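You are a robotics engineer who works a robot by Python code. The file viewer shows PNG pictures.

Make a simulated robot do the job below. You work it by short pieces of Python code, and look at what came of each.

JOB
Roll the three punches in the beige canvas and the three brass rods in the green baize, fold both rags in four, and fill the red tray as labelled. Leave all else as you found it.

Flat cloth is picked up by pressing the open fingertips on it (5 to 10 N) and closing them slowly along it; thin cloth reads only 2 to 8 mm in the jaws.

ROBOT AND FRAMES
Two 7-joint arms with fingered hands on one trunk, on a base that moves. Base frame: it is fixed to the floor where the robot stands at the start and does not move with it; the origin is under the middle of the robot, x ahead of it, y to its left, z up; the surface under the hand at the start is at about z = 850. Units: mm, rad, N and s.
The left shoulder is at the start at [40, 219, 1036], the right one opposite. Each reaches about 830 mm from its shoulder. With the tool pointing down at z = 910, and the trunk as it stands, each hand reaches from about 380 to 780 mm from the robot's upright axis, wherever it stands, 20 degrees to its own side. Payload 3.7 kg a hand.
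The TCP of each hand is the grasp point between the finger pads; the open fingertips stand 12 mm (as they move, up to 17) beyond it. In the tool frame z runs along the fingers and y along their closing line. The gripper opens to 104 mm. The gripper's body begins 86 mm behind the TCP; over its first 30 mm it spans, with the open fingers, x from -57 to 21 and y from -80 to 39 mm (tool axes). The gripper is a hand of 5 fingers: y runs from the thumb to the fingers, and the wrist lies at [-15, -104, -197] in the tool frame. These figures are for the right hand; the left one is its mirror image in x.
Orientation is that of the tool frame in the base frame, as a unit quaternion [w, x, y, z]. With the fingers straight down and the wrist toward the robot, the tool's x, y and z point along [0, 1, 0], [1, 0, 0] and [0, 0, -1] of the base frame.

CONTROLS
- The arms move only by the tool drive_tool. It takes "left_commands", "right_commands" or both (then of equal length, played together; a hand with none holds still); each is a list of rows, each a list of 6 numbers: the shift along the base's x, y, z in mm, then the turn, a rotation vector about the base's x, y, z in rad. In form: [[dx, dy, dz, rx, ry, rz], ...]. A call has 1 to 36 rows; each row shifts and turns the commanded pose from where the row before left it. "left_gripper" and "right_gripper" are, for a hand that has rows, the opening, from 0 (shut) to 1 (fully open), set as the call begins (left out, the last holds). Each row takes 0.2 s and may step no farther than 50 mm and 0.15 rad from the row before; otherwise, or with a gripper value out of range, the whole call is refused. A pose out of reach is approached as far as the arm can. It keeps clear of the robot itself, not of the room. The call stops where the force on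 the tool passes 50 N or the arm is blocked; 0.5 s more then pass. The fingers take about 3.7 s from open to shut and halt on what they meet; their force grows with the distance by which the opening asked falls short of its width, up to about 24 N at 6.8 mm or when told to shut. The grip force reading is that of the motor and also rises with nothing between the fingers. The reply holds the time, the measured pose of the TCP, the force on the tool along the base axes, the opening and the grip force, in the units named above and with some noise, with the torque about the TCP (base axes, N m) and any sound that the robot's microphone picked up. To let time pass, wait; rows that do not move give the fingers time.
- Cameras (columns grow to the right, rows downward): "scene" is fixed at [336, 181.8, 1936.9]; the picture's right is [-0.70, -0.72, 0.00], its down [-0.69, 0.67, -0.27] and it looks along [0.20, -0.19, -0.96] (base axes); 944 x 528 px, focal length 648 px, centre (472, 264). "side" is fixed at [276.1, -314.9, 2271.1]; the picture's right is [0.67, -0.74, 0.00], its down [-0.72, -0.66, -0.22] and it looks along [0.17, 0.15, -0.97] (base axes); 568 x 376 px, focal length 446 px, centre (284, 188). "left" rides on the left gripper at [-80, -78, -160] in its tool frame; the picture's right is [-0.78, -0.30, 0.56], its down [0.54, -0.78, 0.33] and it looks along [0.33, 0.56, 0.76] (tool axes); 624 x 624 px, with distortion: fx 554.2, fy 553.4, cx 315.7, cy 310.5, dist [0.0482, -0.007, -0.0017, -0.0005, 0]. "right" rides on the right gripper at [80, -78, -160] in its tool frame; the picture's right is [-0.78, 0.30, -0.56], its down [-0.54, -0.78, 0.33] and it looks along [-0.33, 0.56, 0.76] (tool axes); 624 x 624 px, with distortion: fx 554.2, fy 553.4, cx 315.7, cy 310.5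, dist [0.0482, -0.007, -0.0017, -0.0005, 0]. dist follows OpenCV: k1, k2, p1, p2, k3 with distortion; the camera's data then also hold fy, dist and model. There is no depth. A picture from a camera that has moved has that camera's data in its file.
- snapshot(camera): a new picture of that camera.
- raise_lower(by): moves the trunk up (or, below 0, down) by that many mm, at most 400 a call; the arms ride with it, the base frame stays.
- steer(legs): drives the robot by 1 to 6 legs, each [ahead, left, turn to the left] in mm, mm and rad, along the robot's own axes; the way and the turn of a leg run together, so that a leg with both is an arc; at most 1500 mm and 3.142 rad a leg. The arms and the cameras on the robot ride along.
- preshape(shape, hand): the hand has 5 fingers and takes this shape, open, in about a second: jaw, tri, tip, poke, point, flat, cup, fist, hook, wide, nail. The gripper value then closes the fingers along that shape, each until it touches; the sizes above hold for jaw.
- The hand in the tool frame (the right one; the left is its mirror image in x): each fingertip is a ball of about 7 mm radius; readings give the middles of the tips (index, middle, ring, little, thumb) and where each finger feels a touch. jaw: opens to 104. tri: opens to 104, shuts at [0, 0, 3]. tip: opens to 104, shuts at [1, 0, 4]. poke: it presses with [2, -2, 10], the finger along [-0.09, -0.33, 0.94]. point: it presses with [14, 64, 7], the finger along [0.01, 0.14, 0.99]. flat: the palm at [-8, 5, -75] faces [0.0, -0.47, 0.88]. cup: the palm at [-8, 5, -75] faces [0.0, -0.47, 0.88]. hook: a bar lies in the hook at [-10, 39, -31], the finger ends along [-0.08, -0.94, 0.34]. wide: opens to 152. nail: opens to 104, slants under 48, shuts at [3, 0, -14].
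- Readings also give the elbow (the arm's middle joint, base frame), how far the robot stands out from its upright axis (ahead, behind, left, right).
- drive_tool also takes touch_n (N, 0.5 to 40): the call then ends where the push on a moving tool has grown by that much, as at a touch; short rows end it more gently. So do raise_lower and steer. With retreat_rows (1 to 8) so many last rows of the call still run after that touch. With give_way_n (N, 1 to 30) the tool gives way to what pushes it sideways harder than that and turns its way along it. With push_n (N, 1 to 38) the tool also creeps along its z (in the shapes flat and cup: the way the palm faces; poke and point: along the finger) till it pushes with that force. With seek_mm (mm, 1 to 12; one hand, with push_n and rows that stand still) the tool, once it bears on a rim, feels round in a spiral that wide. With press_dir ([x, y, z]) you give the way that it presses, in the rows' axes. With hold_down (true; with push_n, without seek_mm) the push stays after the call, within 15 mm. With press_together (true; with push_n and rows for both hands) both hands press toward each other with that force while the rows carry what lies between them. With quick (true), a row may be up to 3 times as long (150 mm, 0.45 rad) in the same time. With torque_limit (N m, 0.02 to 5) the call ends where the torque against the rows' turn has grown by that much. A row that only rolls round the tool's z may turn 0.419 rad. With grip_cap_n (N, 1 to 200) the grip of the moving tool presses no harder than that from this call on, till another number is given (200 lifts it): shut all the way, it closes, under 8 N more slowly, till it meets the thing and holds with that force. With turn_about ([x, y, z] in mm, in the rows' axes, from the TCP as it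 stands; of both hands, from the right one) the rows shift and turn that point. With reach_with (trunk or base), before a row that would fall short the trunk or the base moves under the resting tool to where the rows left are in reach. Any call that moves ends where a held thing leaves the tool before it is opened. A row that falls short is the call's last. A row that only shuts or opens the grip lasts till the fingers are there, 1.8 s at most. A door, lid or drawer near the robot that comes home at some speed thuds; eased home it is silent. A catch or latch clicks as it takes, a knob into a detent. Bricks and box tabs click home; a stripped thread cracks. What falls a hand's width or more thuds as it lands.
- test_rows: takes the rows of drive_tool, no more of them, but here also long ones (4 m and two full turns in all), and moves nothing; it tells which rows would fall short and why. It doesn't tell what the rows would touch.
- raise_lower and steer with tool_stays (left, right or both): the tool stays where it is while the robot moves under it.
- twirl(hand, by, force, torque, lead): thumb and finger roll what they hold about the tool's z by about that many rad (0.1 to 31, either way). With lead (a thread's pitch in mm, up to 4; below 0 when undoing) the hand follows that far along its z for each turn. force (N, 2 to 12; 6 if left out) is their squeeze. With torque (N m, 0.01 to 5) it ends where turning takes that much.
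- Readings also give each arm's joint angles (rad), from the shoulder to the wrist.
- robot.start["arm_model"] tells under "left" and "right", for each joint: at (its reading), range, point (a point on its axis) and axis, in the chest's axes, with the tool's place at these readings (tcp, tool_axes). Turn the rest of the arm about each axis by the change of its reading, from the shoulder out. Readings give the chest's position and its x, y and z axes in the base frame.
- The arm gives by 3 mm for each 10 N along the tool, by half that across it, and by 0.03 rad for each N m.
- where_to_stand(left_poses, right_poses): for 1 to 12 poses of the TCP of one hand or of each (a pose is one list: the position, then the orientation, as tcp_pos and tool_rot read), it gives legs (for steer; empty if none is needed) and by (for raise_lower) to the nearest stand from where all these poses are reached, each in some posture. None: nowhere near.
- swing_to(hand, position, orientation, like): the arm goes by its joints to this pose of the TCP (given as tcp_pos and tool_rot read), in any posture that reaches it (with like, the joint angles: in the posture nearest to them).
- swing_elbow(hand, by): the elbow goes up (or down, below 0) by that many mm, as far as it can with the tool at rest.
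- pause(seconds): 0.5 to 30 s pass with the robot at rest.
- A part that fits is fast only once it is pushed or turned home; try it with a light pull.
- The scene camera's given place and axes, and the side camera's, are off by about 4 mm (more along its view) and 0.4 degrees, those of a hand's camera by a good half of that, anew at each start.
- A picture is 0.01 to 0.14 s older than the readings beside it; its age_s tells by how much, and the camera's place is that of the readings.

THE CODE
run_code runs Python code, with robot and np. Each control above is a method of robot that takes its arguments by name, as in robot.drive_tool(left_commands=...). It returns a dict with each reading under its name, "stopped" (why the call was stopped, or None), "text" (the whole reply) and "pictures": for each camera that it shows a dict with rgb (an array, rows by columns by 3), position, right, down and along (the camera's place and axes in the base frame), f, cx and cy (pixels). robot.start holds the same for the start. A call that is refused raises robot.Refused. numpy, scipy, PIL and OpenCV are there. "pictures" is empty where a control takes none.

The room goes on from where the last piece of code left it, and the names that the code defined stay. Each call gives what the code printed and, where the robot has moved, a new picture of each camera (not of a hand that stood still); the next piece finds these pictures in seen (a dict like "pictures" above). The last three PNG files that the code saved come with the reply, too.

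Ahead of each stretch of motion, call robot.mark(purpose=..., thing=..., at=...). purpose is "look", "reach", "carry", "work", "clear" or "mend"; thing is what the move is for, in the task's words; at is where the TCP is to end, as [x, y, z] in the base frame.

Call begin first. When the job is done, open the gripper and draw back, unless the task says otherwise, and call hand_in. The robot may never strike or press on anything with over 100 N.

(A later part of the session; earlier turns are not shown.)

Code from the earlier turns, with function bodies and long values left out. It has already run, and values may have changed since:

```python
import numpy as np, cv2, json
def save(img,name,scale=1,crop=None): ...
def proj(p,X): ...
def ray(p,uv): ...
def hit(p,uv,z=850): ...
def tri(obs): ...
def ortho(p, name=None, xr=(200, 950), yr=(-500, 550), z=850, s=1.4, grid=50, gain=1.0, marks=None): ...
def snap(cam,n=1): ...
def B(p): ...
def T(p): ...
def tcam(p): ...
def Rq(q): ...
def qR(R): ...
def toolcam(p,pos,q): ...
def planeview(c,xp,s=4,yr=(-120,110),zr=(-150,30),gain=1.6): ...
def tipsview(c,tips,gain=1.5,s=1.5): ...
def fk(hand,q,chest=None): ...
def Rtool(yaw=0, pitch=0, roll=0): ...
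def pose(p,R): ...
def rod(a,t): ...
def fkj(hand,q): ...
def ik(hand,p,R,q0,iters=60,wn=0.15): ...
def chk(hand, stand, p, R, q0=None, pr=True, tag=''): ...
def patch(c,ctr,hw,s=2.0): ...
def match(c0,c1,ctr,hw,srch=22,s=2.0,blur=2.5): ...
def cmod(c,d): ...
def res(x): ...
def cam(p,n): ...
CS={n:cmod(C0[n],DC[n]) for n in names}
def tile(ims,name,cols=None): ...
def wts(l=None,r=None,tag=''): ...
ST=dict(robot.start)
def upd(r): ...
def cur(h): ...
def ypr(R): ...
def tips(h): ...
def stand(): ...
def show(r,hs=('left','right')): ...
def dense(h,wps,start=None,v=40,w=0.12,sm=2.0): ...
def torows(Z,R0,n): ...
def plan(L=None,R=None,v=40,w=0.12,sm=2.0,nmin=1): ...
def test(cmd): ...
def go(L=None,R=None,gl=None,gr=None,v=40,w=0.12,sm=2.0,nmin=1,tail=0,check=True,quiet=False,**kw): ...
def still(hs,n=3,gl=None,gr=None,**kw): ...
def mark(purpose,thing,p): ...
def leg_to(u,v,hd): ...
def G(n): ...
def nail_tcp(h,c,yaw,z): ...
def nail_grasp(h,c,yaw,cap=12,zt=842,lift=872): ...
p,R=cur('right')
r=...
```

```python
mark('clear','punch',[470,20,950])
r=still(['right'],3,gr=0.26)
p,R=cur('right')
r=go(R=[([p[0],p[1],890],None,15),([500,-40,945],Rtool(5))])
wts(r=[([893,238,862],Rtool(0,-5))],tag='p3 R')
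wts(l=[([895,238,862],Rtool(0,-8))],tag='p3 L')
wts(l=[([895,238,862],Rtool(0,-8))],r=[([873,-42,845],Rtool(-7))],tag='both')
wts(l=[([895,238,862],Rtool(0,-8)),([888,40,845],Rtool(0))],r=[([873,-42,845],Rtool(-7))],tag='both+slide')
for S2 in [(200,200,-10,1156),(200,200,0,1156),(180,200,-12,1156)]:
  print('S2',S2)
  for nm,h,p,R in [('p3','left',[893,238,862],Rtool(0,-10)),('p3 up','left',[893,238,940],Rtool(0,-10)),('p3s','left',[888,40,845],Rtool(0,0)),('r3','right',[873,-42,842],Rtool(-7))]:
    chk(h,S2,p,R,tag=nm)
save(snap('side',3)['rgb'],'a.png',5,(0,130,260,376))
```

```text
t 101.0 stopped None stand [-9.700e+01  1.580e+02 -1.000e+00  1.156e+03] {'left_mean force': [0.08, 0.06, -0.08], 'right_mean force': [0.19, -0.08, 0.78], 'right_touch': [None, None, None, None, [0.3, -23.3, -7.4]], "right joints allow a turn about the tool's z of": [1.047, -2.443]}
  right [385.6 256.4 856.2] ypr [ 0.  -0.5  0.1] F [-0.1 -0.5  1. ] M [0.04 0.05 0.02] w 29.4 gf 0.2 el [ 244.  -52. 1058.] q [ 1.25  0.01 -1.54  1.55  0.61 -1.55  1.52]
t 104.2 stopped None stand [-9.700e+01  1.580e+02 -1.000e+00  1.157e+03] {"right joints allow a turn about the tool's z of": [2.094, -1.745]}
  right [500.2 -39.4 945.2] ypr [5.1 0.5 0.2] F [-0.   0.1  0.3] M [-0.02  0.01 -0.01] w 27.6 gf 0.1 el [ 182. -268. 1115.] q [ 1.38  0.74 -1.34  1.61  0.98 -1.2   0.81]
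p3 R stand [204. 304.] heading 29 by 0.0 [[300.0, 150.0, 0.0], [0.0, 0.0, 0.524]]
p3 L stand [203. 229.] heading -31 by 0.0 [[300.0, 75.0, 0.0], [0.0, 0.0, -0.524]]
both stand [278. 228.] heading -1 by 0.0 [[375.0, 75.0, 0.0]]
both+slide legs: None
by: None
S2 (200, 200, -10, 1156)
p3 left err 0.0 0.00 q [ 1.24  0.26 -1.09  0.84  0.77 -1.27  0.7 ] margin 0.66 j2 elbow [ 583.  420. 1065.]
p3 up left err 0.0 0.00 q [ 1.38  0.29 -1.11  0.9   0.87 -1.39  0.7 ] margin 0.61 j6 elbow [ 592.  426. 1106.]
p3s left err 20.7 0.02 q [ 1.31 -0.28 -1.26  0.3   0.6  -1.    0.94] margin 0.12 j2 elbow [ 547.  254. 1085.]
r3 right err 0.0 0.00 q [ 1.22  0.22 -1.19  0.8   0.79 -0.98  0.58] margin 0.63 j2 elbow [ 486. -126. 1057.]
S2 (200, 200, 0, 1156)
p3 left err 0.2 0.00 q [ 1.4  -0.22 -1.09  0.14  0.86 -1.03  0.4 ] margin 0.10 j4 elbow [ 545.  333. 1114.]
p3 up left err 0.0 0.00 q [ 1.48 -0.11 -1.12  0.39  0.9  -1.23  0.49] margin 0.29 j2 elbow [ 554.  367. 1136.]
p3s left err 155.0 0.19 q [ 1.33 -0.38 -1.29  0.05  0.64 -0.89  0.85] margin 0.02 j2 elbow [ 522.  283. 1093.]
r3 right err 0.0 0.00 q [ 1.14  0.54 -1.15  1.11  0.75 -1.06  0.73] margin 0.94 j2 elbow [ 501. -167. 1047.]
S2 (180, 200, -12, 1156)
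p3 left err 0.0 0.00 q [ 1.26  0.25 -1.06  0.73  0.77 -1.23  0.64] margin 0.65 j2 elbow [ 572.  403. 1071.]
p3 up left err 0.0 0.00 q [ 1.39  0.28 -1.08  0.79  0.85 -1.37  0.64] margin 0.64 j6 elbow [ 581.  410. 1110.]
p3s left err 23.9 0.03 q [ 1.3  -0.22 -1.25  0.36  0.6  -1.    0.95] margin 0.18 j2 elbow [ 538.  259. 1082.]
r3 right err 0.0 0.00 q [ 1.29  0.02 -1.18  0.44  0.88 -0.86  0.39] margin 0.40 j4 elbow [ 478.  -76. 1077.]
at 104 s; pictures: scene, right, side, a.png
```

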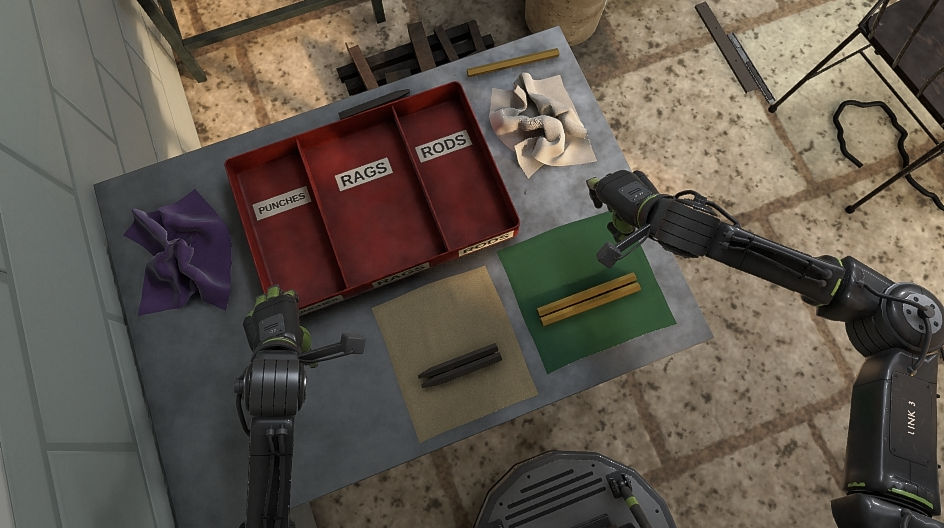

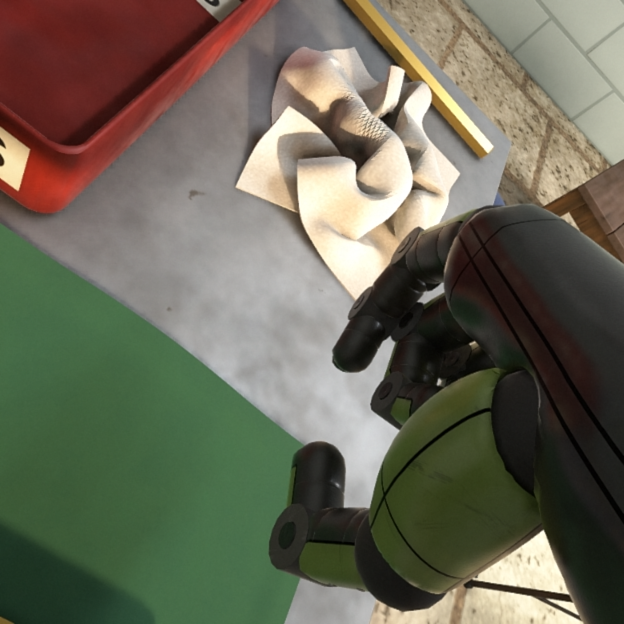

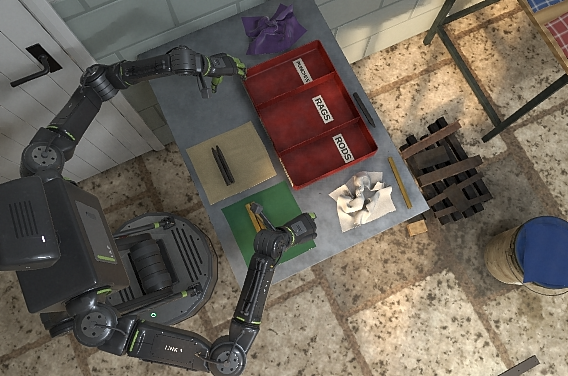

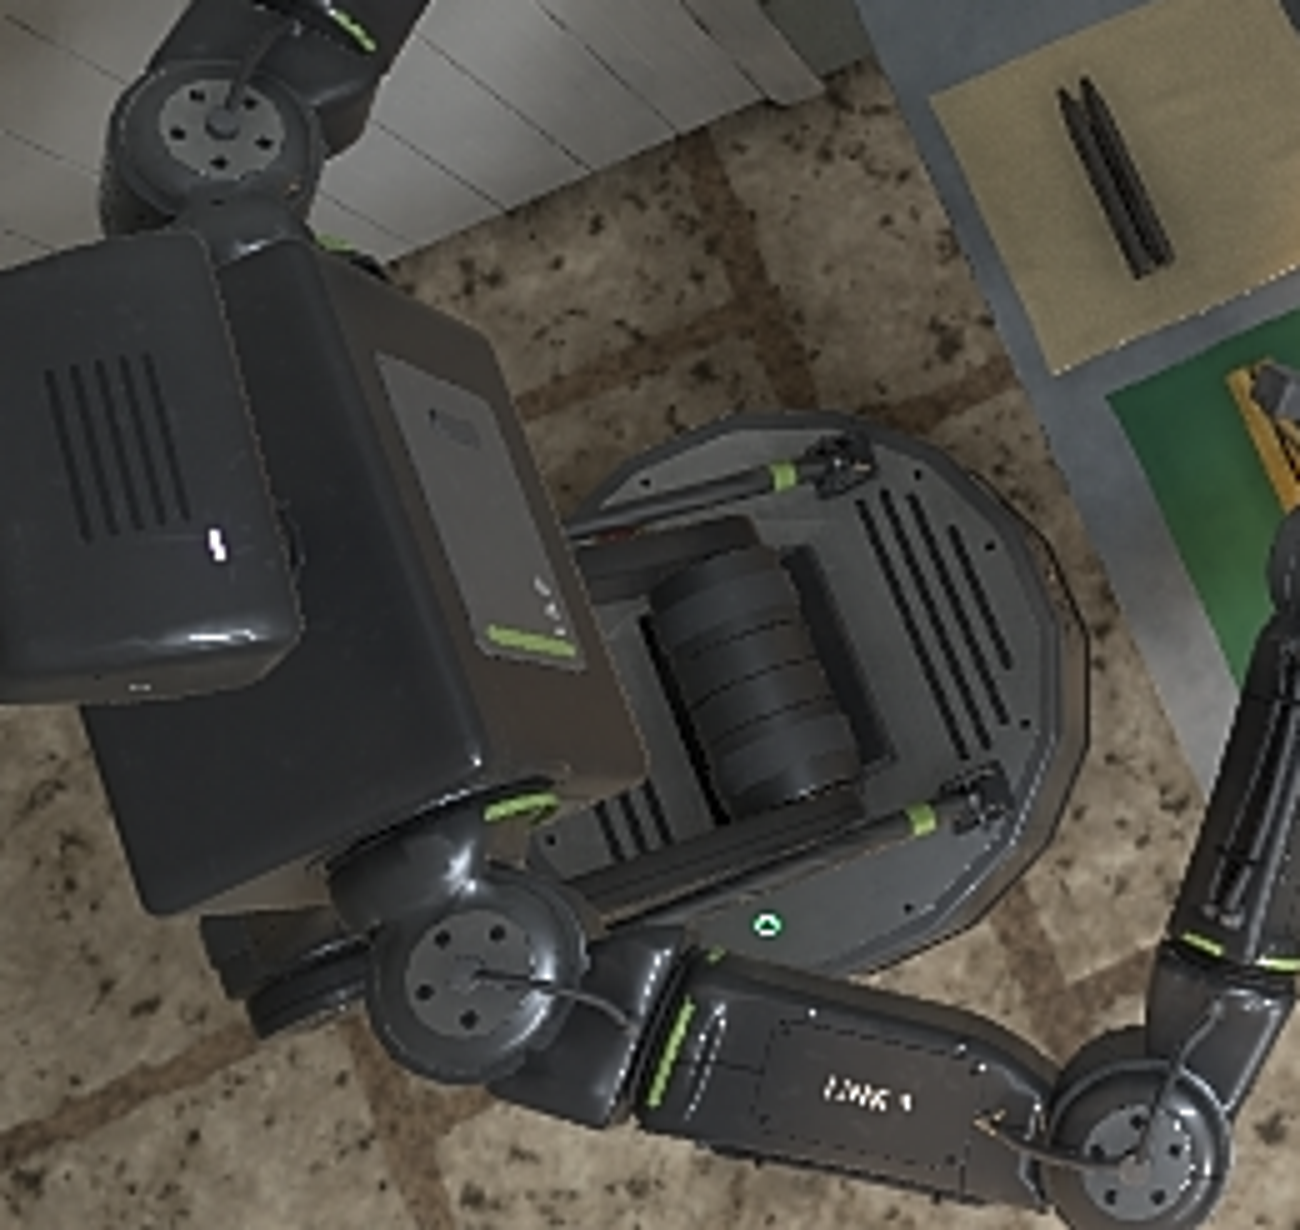

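```python
c=CS['side']; d=ray(c,np.array([129,286.])); t=(8-c['position'][0])/d[0]; print('chest lower edge',np.round(c['position']+t*d))
mark('reach','punch behind the tray',[893,238,862])
r=upd(robot.preshape(shape='tip',hand='left')); print(ST['left_fingertips'])
lg=leg_to(225,205,-10); print(lg)
r=upd(robot.steer(legs=[lg])); show(r)
```

```text
chest lower edge [   8.    5. 1032.]
[[0.4, 56.7, 2.6], [8.9, -3.5, -45.7], [25.1, -9.1, -52.0], [36.2, -9.2, -57.0], [0.0, -58.9, 1.9]]
[317.0619639801598, 76.81219321981042, -0.16199601914217407]
t 108.2 stopped None stand [ 222.  199.  -11. 1157.] {}
  left [861.  412.3 957.2] ypr [-9.1 -0.1 -0.1] F [ 0.1  0.1 -0.3] M [-0.02 -0.02 -0.01] w 96.2 gf 0.0 el [ 532.  595. 1044.] q [ 0.97  0.83 -0.65  1.58  0.85 -1.41  0.46]
  right [776.3 -91.1 944.8] ypr [-4.5  0.3  0.1] F [ 0.  -0.3  0.6] M [0.03 0.04 0.01] w 27.6 gf 0.2 el [ 425. -263. 1115.] q [ 1.38  0.74 -1.34  1.61  0.98 -1.2   0.81]
at 108 s; pictures: scene, right, left, side
```

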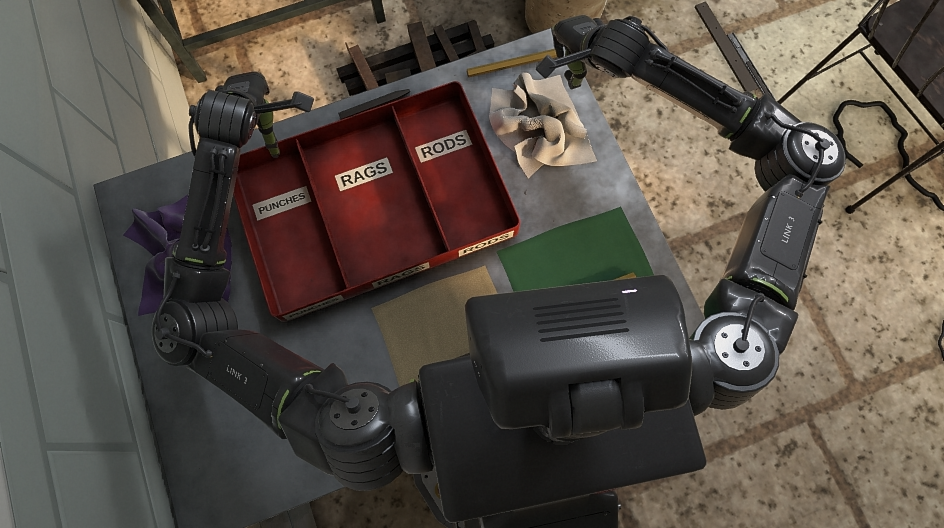

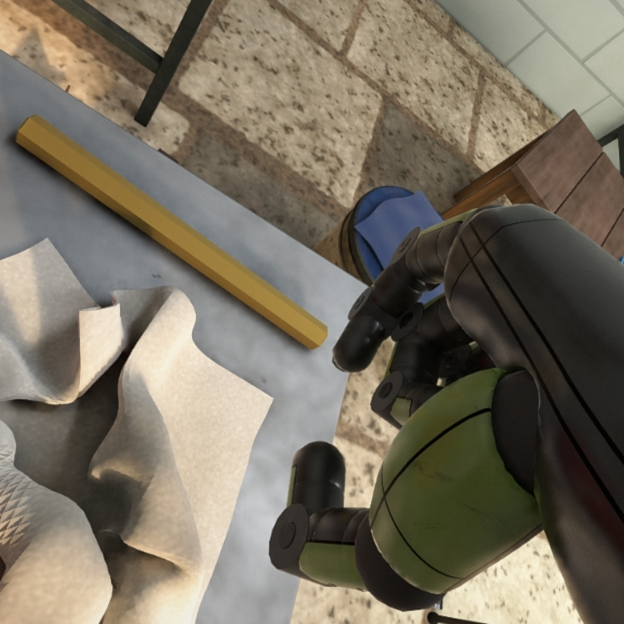

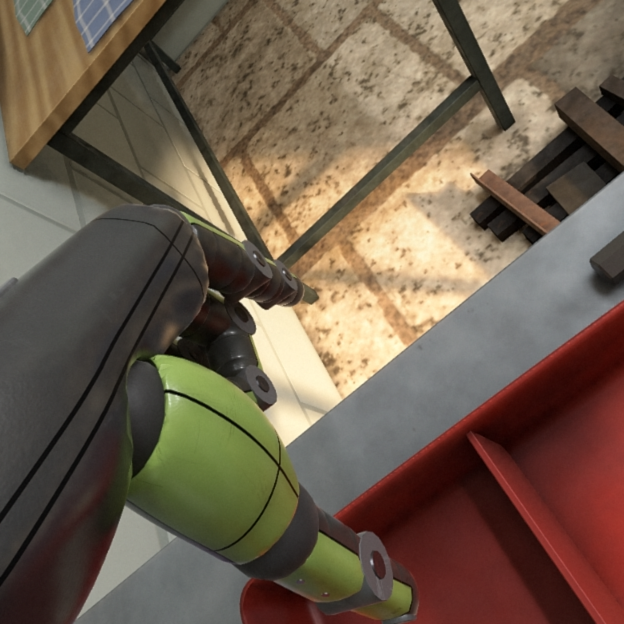

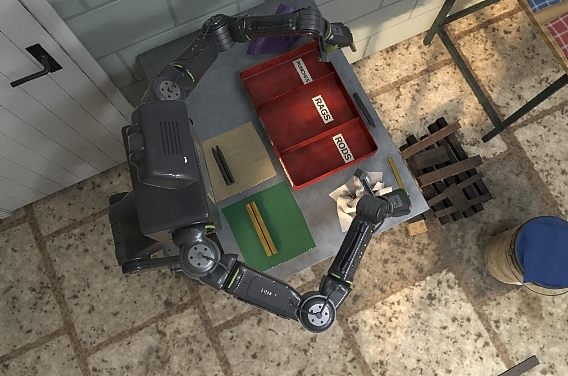

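```python
pp,Rp=nail_tcp('right',(874,-43),-7.3,885)
mark('reach','punch behind the tray and far brass rod',[893,238,862])
r=go(L=[([893,237,935],Rtool(0.8,-3))],R=[(pp+[0,0,25],Rp),(pp,Rp,12)],gl=0.21,gr=0.25,v=22,nmin=14)
print(ST['left_fingertips'])
pl=snap('left',2); tcl=toolcam(pl,ST['left_tcp_pos'],ST['left_tool_rot'])
tile([tipsview(tcl,ST['left_fingertips']),planeview(tcl,0)],'b.png')
tile([ortho(cam(pl,'left'),None,xr=(820,940),yr=(130,330),z=z,s=4.5,grid=10,gain=1.3) for z in(857,905)]+[ortho(cam(snap('right'),'right'),None,xr=(820,940),yr=(-140,60),z=858,s=4.5,grid=10,gain=1.3,marks=[(874,-43)]),ortho(cam(pl,'left'),None,xr=(820,940),yr=(130,330),z=850,s=4.5,grid=10,gain=1.3)],'a.png',2)
```

```text
t 112.3 stopped None stand [ 222.  199.  -11. 1157.] {"left joints allow a turn about the tool's z of": [1.396, -1.047], "right joints allow a turn about the tool's z of": [1.047, -0.873]}
  left [893.2 237.2 934.2] ypr [ 0.6 -2.9  0.3] F [0.1 0.5 0. ] M [-0.07  0.03 -0.04] w 22.0 gf 0.1 el [ 596.  444. 1044.] q [ 1.14  0.33 -0.83  1.25  0.52 -1.52  0.76]
  right [874.4 -45.5 884.7] ypr [-7.3  0.1 -0.1] F [-0.2 -0.5  0.7] M [0.07 0.01 0.03] w 25.5 gf 0.0 el [ 497. -167. 1090.] q [ 1.33  0.36 -1.36  1.05  0.9  -1.05  0.73]
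[[-0.5, 17.9, 4.2], [9.1, -3.4, -47.4], [25.1, -7.2, -55.6], [37.5, -8.3, -61.9], [0.1, -20.1, 2.8]]
at 112 s; pictures: scene, right, left, side, b.png, a.png
```

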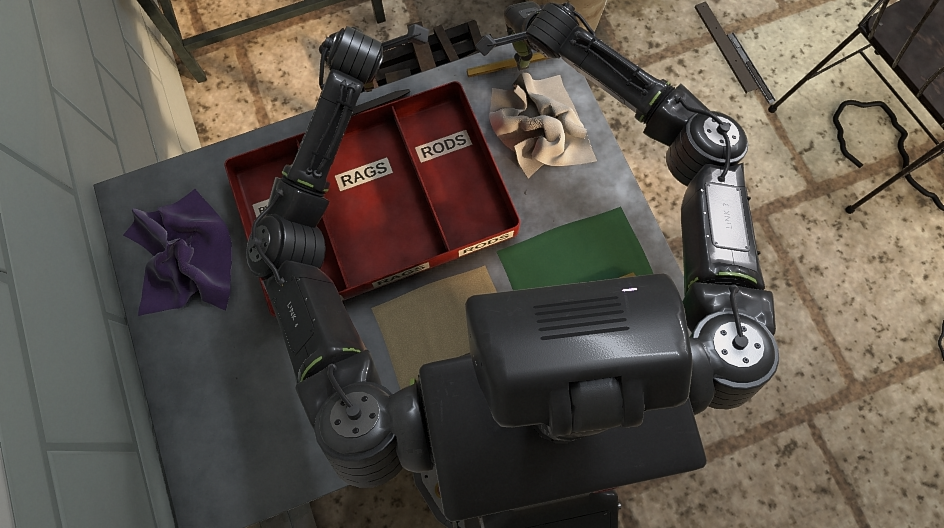

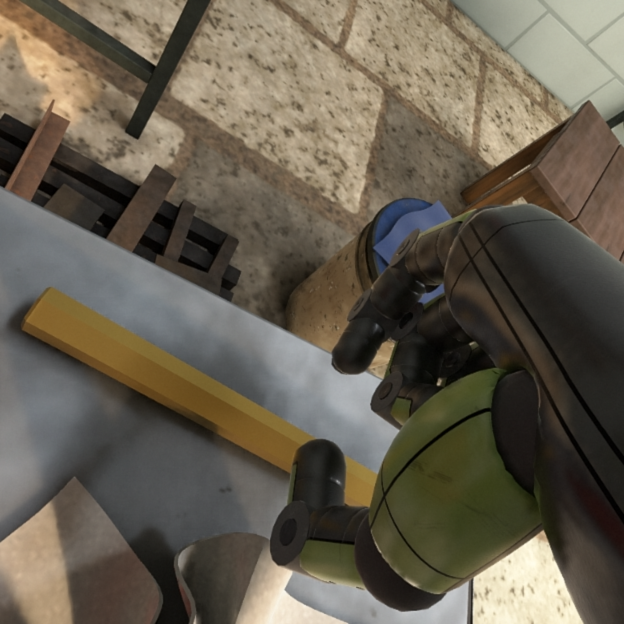

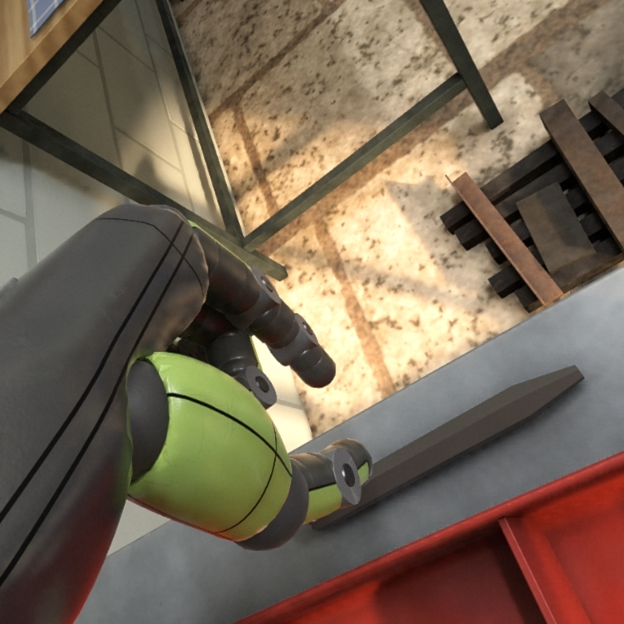

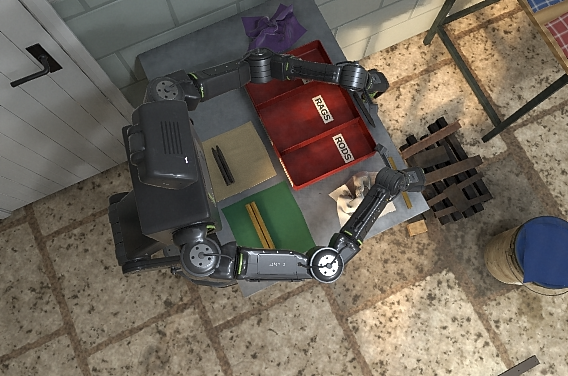

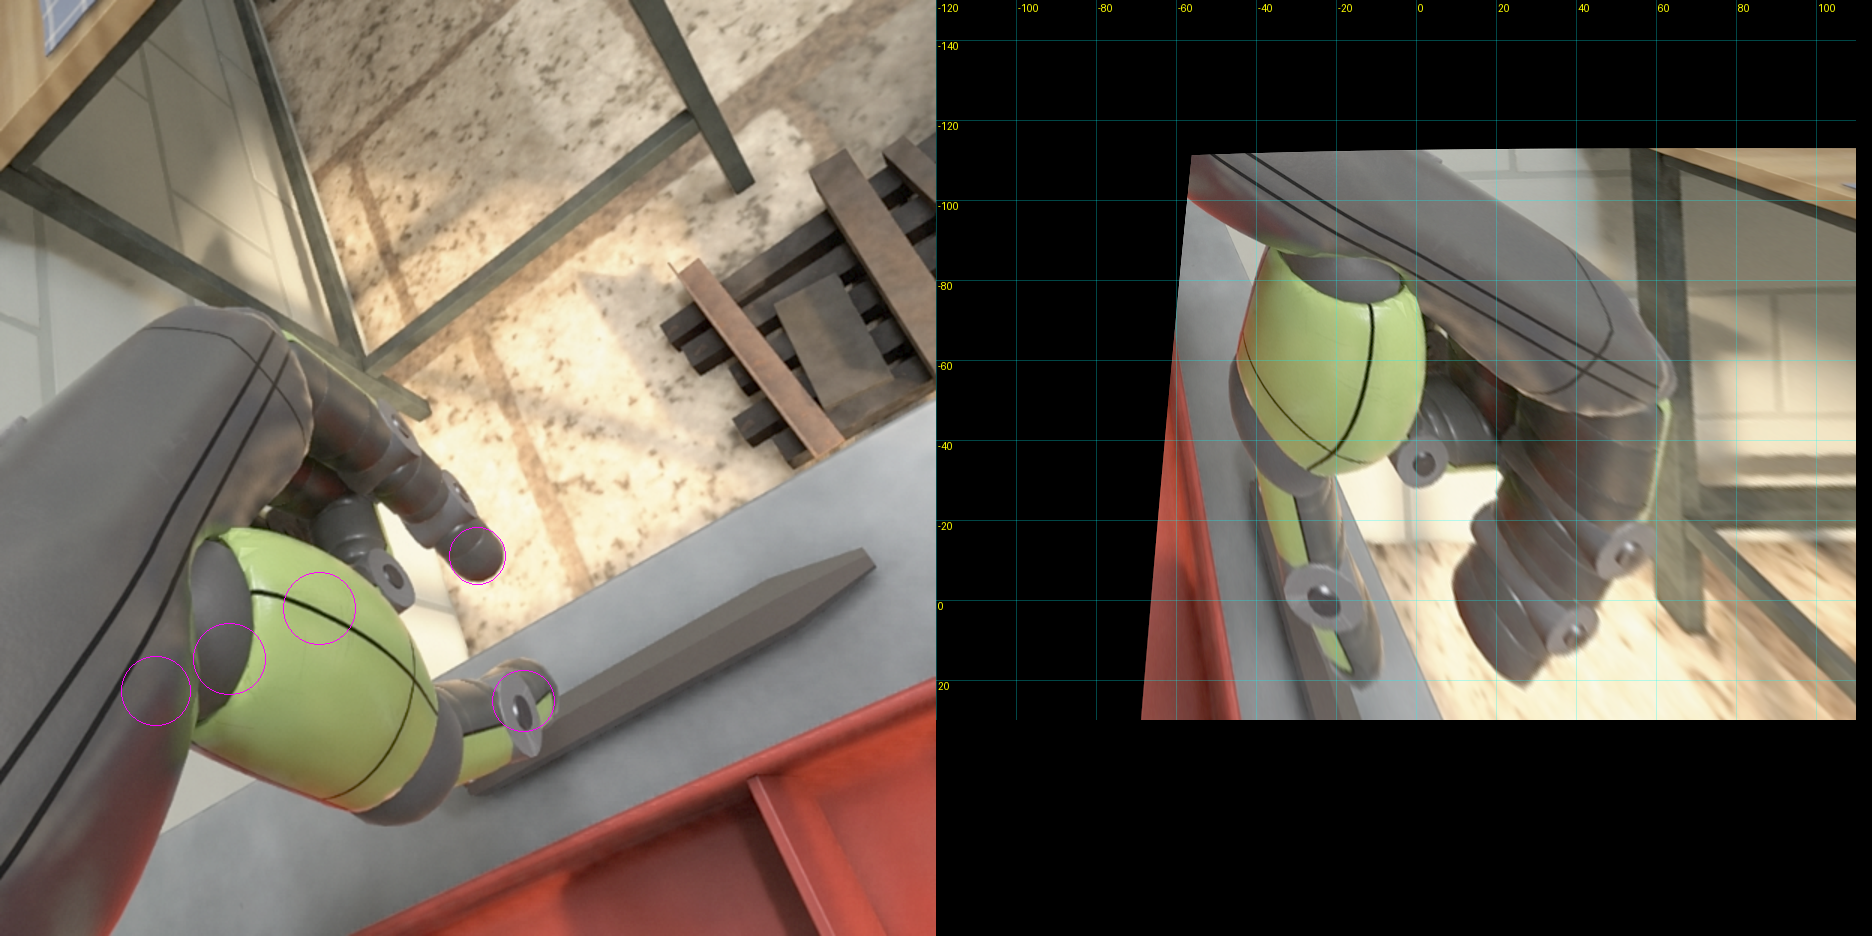

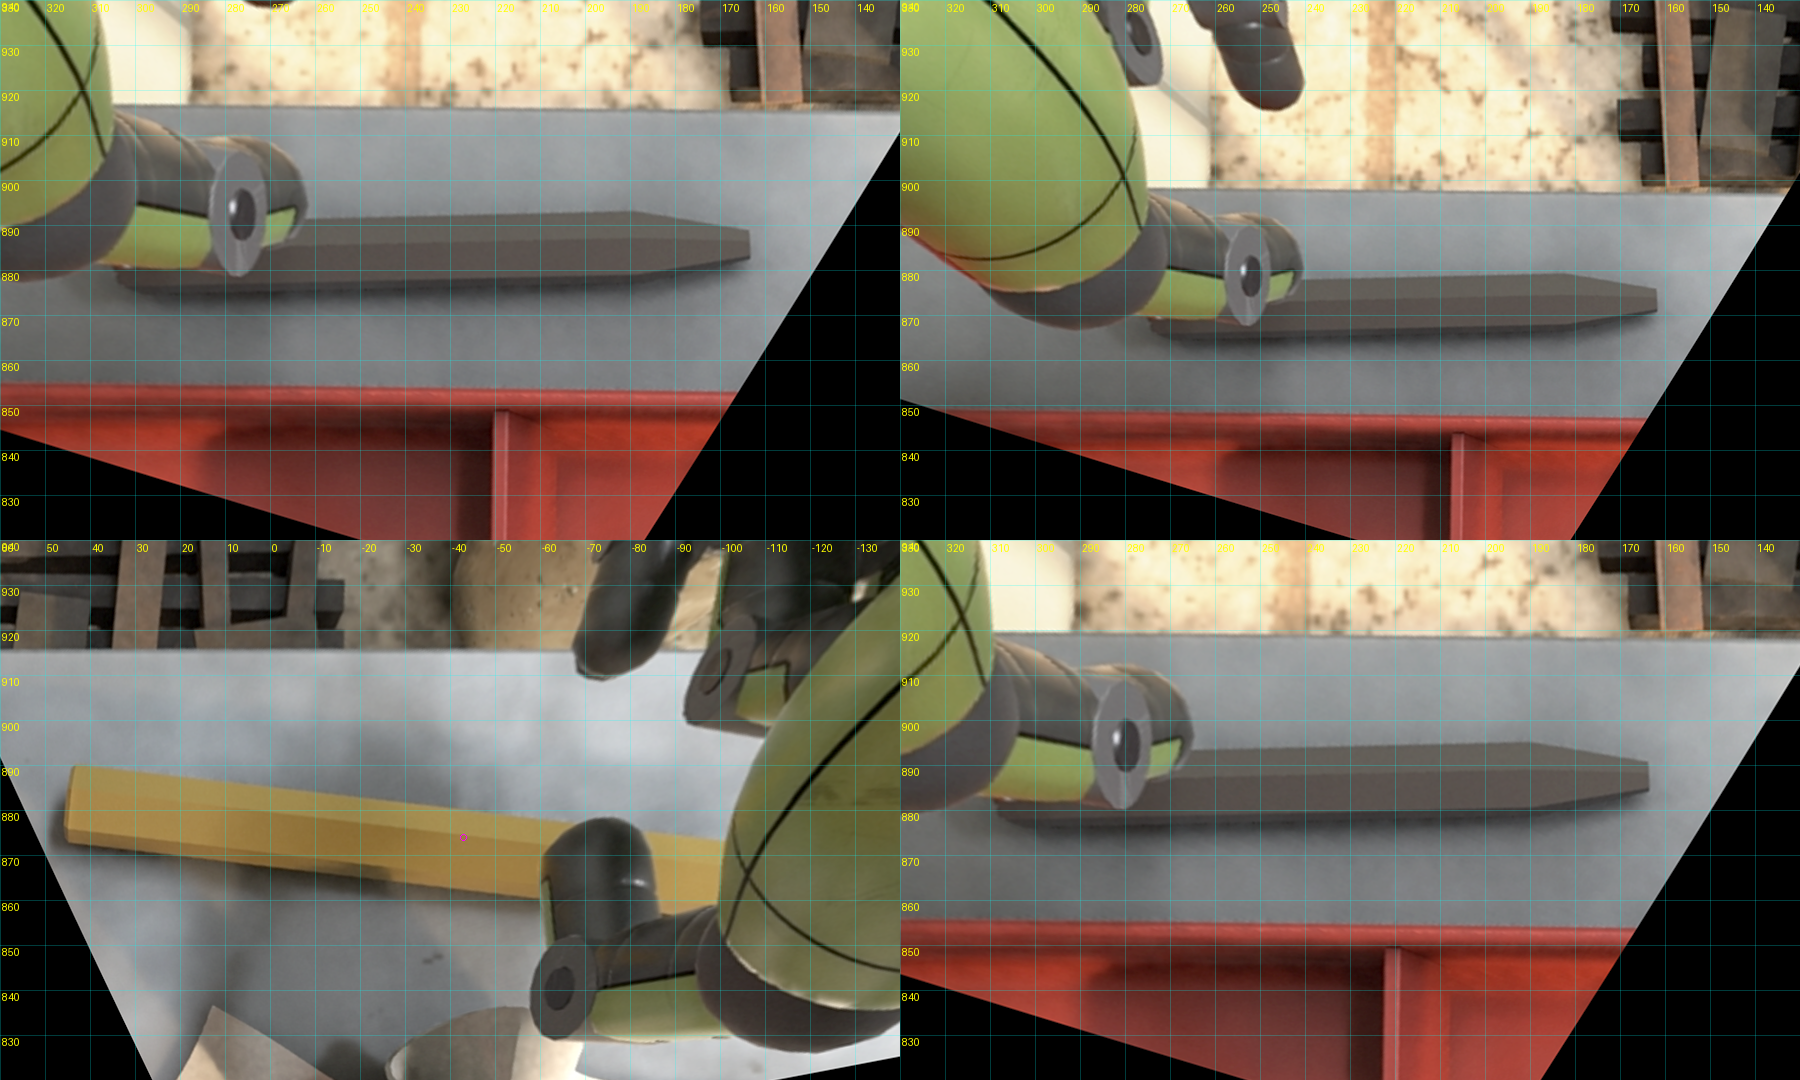

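```python
mark('reach','punch behind the tray',[889,236,862])
Rl=Rtool(1.2,-7)
r=go(L=[([889.5,236,900],Rl)],v=12,sm=1)
r=go(L=[([889.5,236,858],Rl)],v=4,sm=0,touch_n=2)
print(np.round(tips('left')[[0,4]],1))
```

```text
t 113.4 stopped None stand [ 222.  199.  -11. 1157.] {"left joints allow a turn about the tool's z of": [1.222, -1.047]}
  left [889.2 235.2 900.1] ypr [ 1.3 -7.  -0.2] F [0.1 0.6 0.3] M [-0.07  0.05 -0.04] w 22.0 gf 0.0 el [ 592.  437. 1034.] q [ 1.11  0.3  -0.83  1.17  0.54 -1.5   0.76]
t 116.1 stopped stopped in row 11 (left hand): the force on the tool changed by as much as was asked; the commanded pose now lies on the row's line, as far along as the tool got stand [ 222.  199.  -11. 1157.] {'left_touch': [[-3.1, 20.9, 12.5], None, None, None, None], "left joints allow a turn about the tool's z of": [1.222, -0.873], 'stopped in row 11 (left hand)': "the force on the tool changed by as much as was asked; the commanded pose now lies on the row's line, as far along as the tool got"}
  left [889.2 236.6 864.1] ypr [ 1.4 -6.8 -0.2] F [0.5 0.2 1.2] M [-0.01  0.03 -0.02] w 21.7 gf 0.0 el [ 586.  439. 1021.] q [ 1.06  0.3  -0.86  1.14  0.53 -1.42  0.78]
[[906.5 236.5 857.8]
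 [868.9 236.2 863.7]]
at 116 s; pictures: scene, left, side
```

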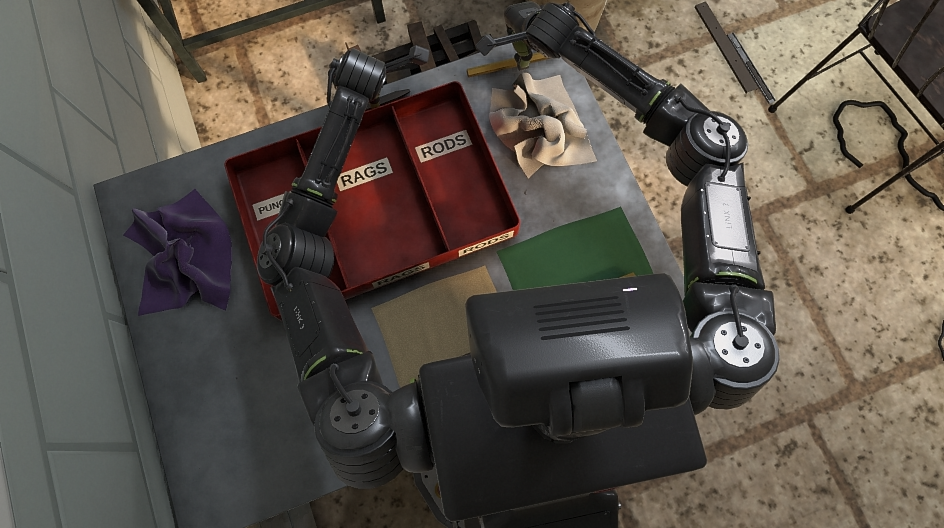

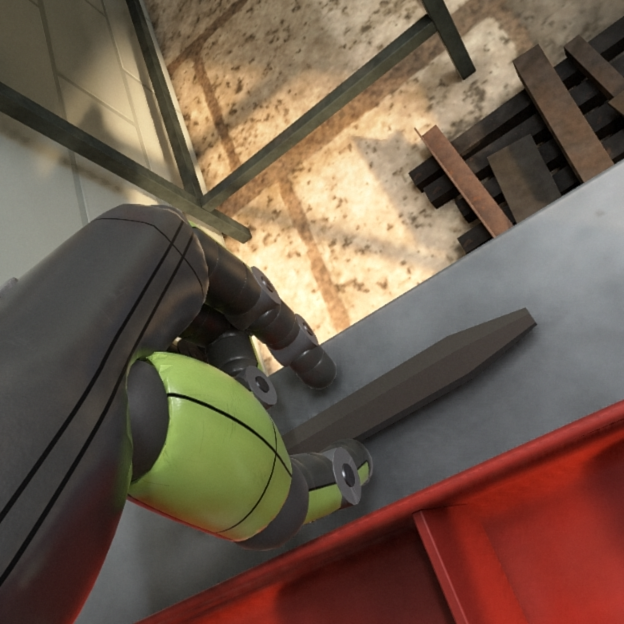

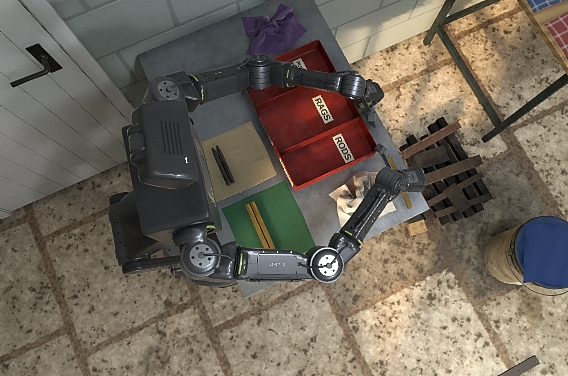

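```python
r=go(L=[([894,236.5,861.6],Rtool(1.2,2.5))],gl=0.165,v=2,w=0.04,sm=1,touch_n=6)
print(np.round(tips('left')[[0,4]],1))
r=still(['left'],6,gl=0.0,grip_cap_n=12,push_n=4)
print(ST['left_fingertips'],np.round(tips('left')[[0,4]],1))
```

```text
t 117.6 stopped None stand [ 222.  199.  -11. 1157.] {'left_touch': [None, None, None, None, [-1.9, -9.3, 5.6]], "left joints allow a turn about the tool's z of": [1.571, -1.222]}
  left [894.  235.8 863. ] ypr [1.2 2.2 0.2] F [-1.   0.   1.3] M [-0.03  0.02  0.  ] w 15.7 gf 1.4 el [ 576.  454. 1005.] q [ 1.    0.35 -0.89  1.28  0.39 -1.34  0.87]
[[905.9 235.1 860.3]
 [879.  233.8 859.2]]
t 119.4 stopped None stand [ 222.  199.  -11. 1158.] {'left_mean force': [-0.43, 0.3, 4.0], 'left_touch': [[-1.3, 7.6, 6.4], None, None, None, [-0.9, -11.7, 6.8]], 'right_mean force': [-0.12, -0.32, 0.25], "left joints allow a turn about the tool's z of": [1.571, -1.222]}
  left [894.1 236.  861.9] ypr [1.2 2.3 0.1] F [-0.7  0.1  4.2] M [-0.02  0.04  0.  ] w 15.7 gf 5.2 el [ 575.  454. 1005.] q [ 1.    0.35 -0.89  1.27  0.39 -1.34  0.87]
[[-1.6, 11.4, 3.1], [7.4, -3.9, -52.3], [25.3, -6.1, -60.4], [35.6, -7.1, -66.4], [-0.3, -15.5, 2.0]] [[905.6 234.7 859.3]
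 [878.7 235.4 859.3]]
at 119 s; pictures: scene, left, side
```

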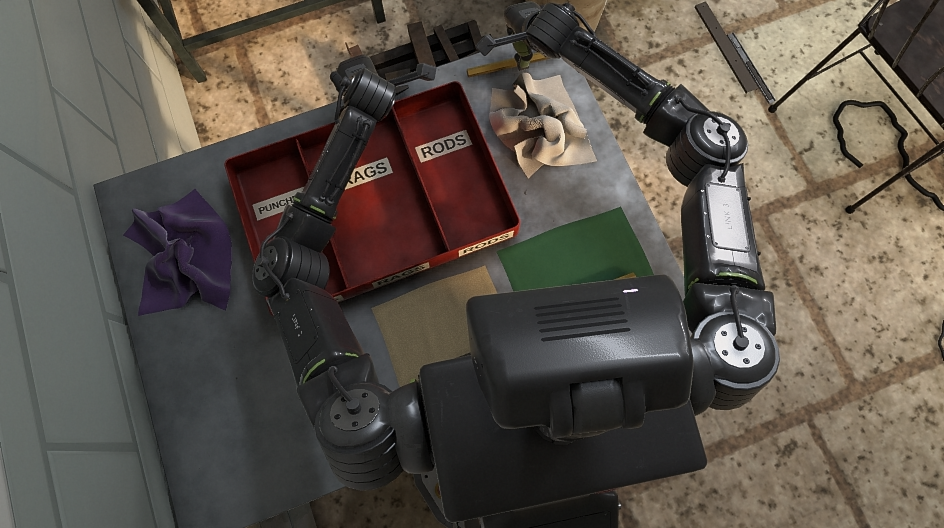

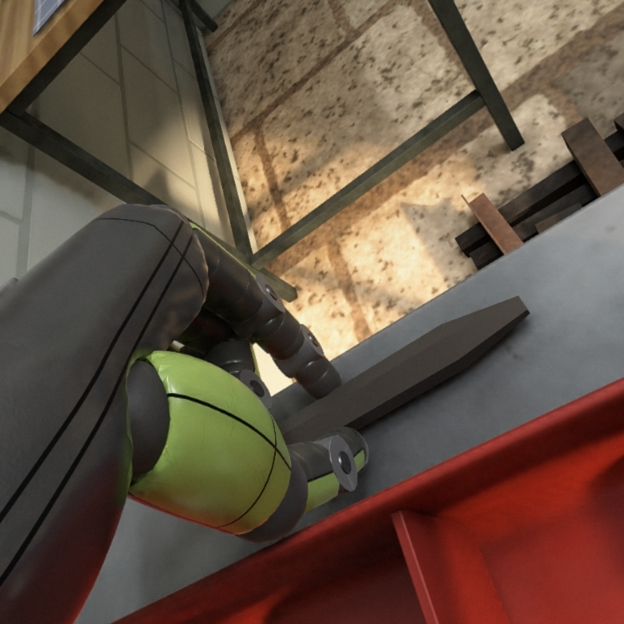

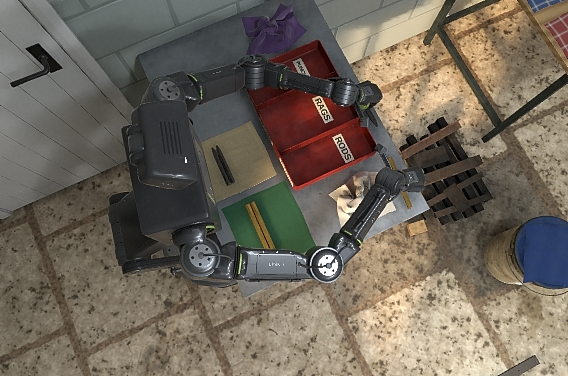

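```python
mark('carry','punch',[402,262,875])
p,R=cur('left')
r=go(L=[([p[0],p[1],p[2]+11],None)],v=3,sm=0.5,tail=4)
print(ST['left_fingertips'])
```

```text
t 121.4 stopped None stand [ 222.  199.  -11. 1158.] {'left_mean force': [0.27, 0.03, 1.15], 'left_touch': [[-1.7, 2.2, 7.2], None, None, None, [-1.0, -4.5, 5.0]], 'right_mean force': [-0.1, -0.31, 0.26], "left joints allow a turn about the tool's z of": [1.571, -1.222]}
  left [893.8 236.3 871.2] ypr [1.2 2.2 0.2] F [0. 0. 2.] M [-0.05  0.02 -0.02] w 9.8 gf 4.9 el [ 577.  455. 1008.] q [ 1.01  0.35 -0.88  1.29  0.4  -1.36  0.86]
[[-2.2, 5.8, 2.9], [7.4, -3.9, -52.3], [25.3, -6.1, -60.4], [35.6, -7.1, -66.4], [-1.4, -9.3, 2.1]]
at 121 s; pictures: scene, left, side
```

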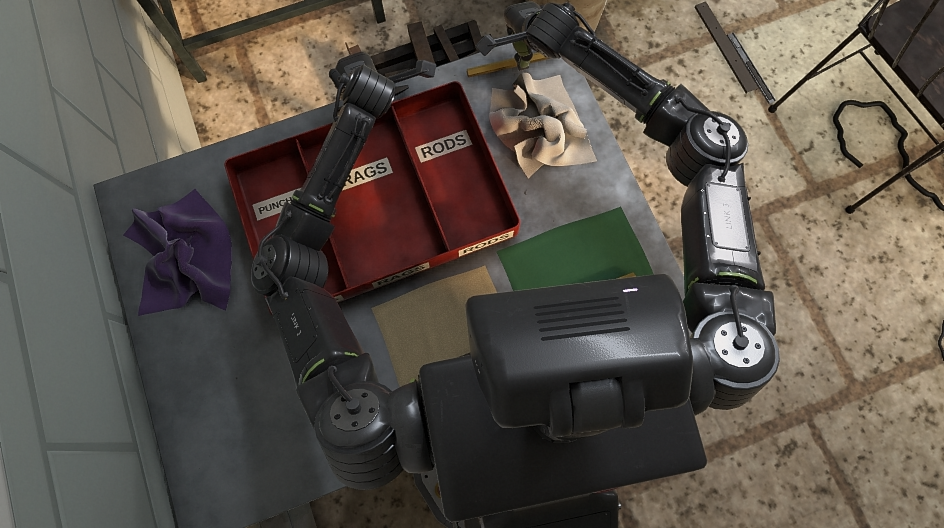

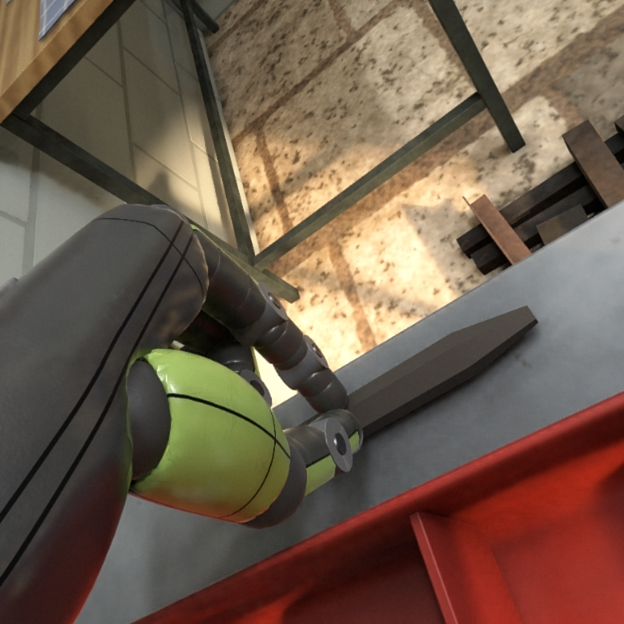

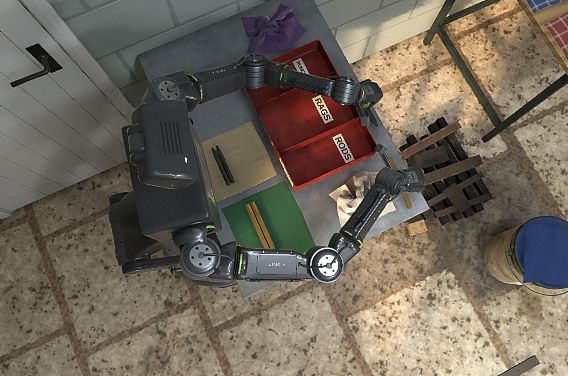

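```python
mark('mend','punch behind the tray',[895,238,930])
r=go(L=[([893,236.5,880],None,6),([893,238,925],Rtool(1.2,-10))],gl=0.15,v=14)
r=upd(robot.preshape(shape='nail',hand='left'))
mark('reach','brass rod',[872,-47,843])
r=nail_grasp('right',(871.3,-44.5),-7.1)
mark('carry','brass rod',[425,12,858])
p,R=cur('right')
r=go(R=[([p[0],p[1],872],None)],v=8,sm=0.5,tail=1)
pl=snap('left',2)
tile([ortho(cam(pl,'left'),None,xr=(820,940),yr=(130,330),z=z,s=4.5,grid=10,gain=1.3) for z in(857,905)],'a.png',2)
```

```text
t 123.1 stopped None stand [ 222.  199.  -11. 1158.] {"left joints allow a turn about the tool's z of": [1.222, -0.873]}
  left [893.4 237.6 923.4] ypr [  1.2 -10.2  -0.1] F [0.  0.4 0.1] M [-0.06  0.01 -0.04] w 17.1 gf 0.0 el [ 600.  426. 1055.] q [ 1.19  0.27 -0.81  1.08  0.59 -1.55  0.7 ]
t 126.9 stopped stopped in row 5 (right hand): the force on the tool changed by as much as was asked; the commanded pose now lies on the row's line, as far along as the tool got stand [ 222.  199.  -11. 1157.] {'right_touch': [[6.6, 16.1, -6.7], None, None, None, None], "right joints allow a turn about the tool's z of": [1.047, -0.873], 'stopped in row 5 (right hand)': "the force on the tool changed by as much as was asked; the commanded pose now lies on the row's line, as far along as the tool got"}
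  right [873.  -47.5 842.3] ypr [-7.3  0.2 -0.1] F [ 0.1 -0.3  1.4] M [ 0.08 -0.06  0.03] w 25.9 gf 0.0 el [ 494. -161. 1069.] q [ 1.26  0.34 -1.36  1.    0.85 -0.98  0.74]
t 129.4 stopped None stand [ 222.  199.  -11. 1158.] {'left_mean force': [0.06, 0.26, 0.18], 'right_mean force': [0.2, -0.91, 3.5], 'right_touch': [[4.6, 7.9, -13.4], None, None, None, [3.6, -9.0, -13.8]], "right joints allow a turn about the tool's z of": [1.047, -0.873]}
  right [872.6 -47.5 842.4] ypr [-7.3  0.2 -0.1] F [ 0.7 -0.8  3.5] M [ 0.07 -0.01  0.01] w 10.1 gf 11.9 el [ 494. -161. 1069.] q [ 1.26  0.34 -1.36  1.    0.85 -0.98  0.74]
t 131.2 stopped None stand [ 222.  199.  -11. 1157.] {'right_touch': [[0.8, 4.6, -9.6], None, None, None, [3.3, -9.6, -10.3]], "right joints allow a turn about the tool's z of": [1.047, -0.873]}
  right [872.  -48.2 871.5] ypr [-7.3  0.1 -0.2] F [-0.  -0.2 -2.4] M [ 0.   -0.01  0.01] w 8.0 gf 12.0 el [ 494. -168. 1081.] q [ 1.3   0.36 -1.34  1.05  0.87 -1.04  0.73]
at 131 s; pictures: scene, right, left, side, a.png
```

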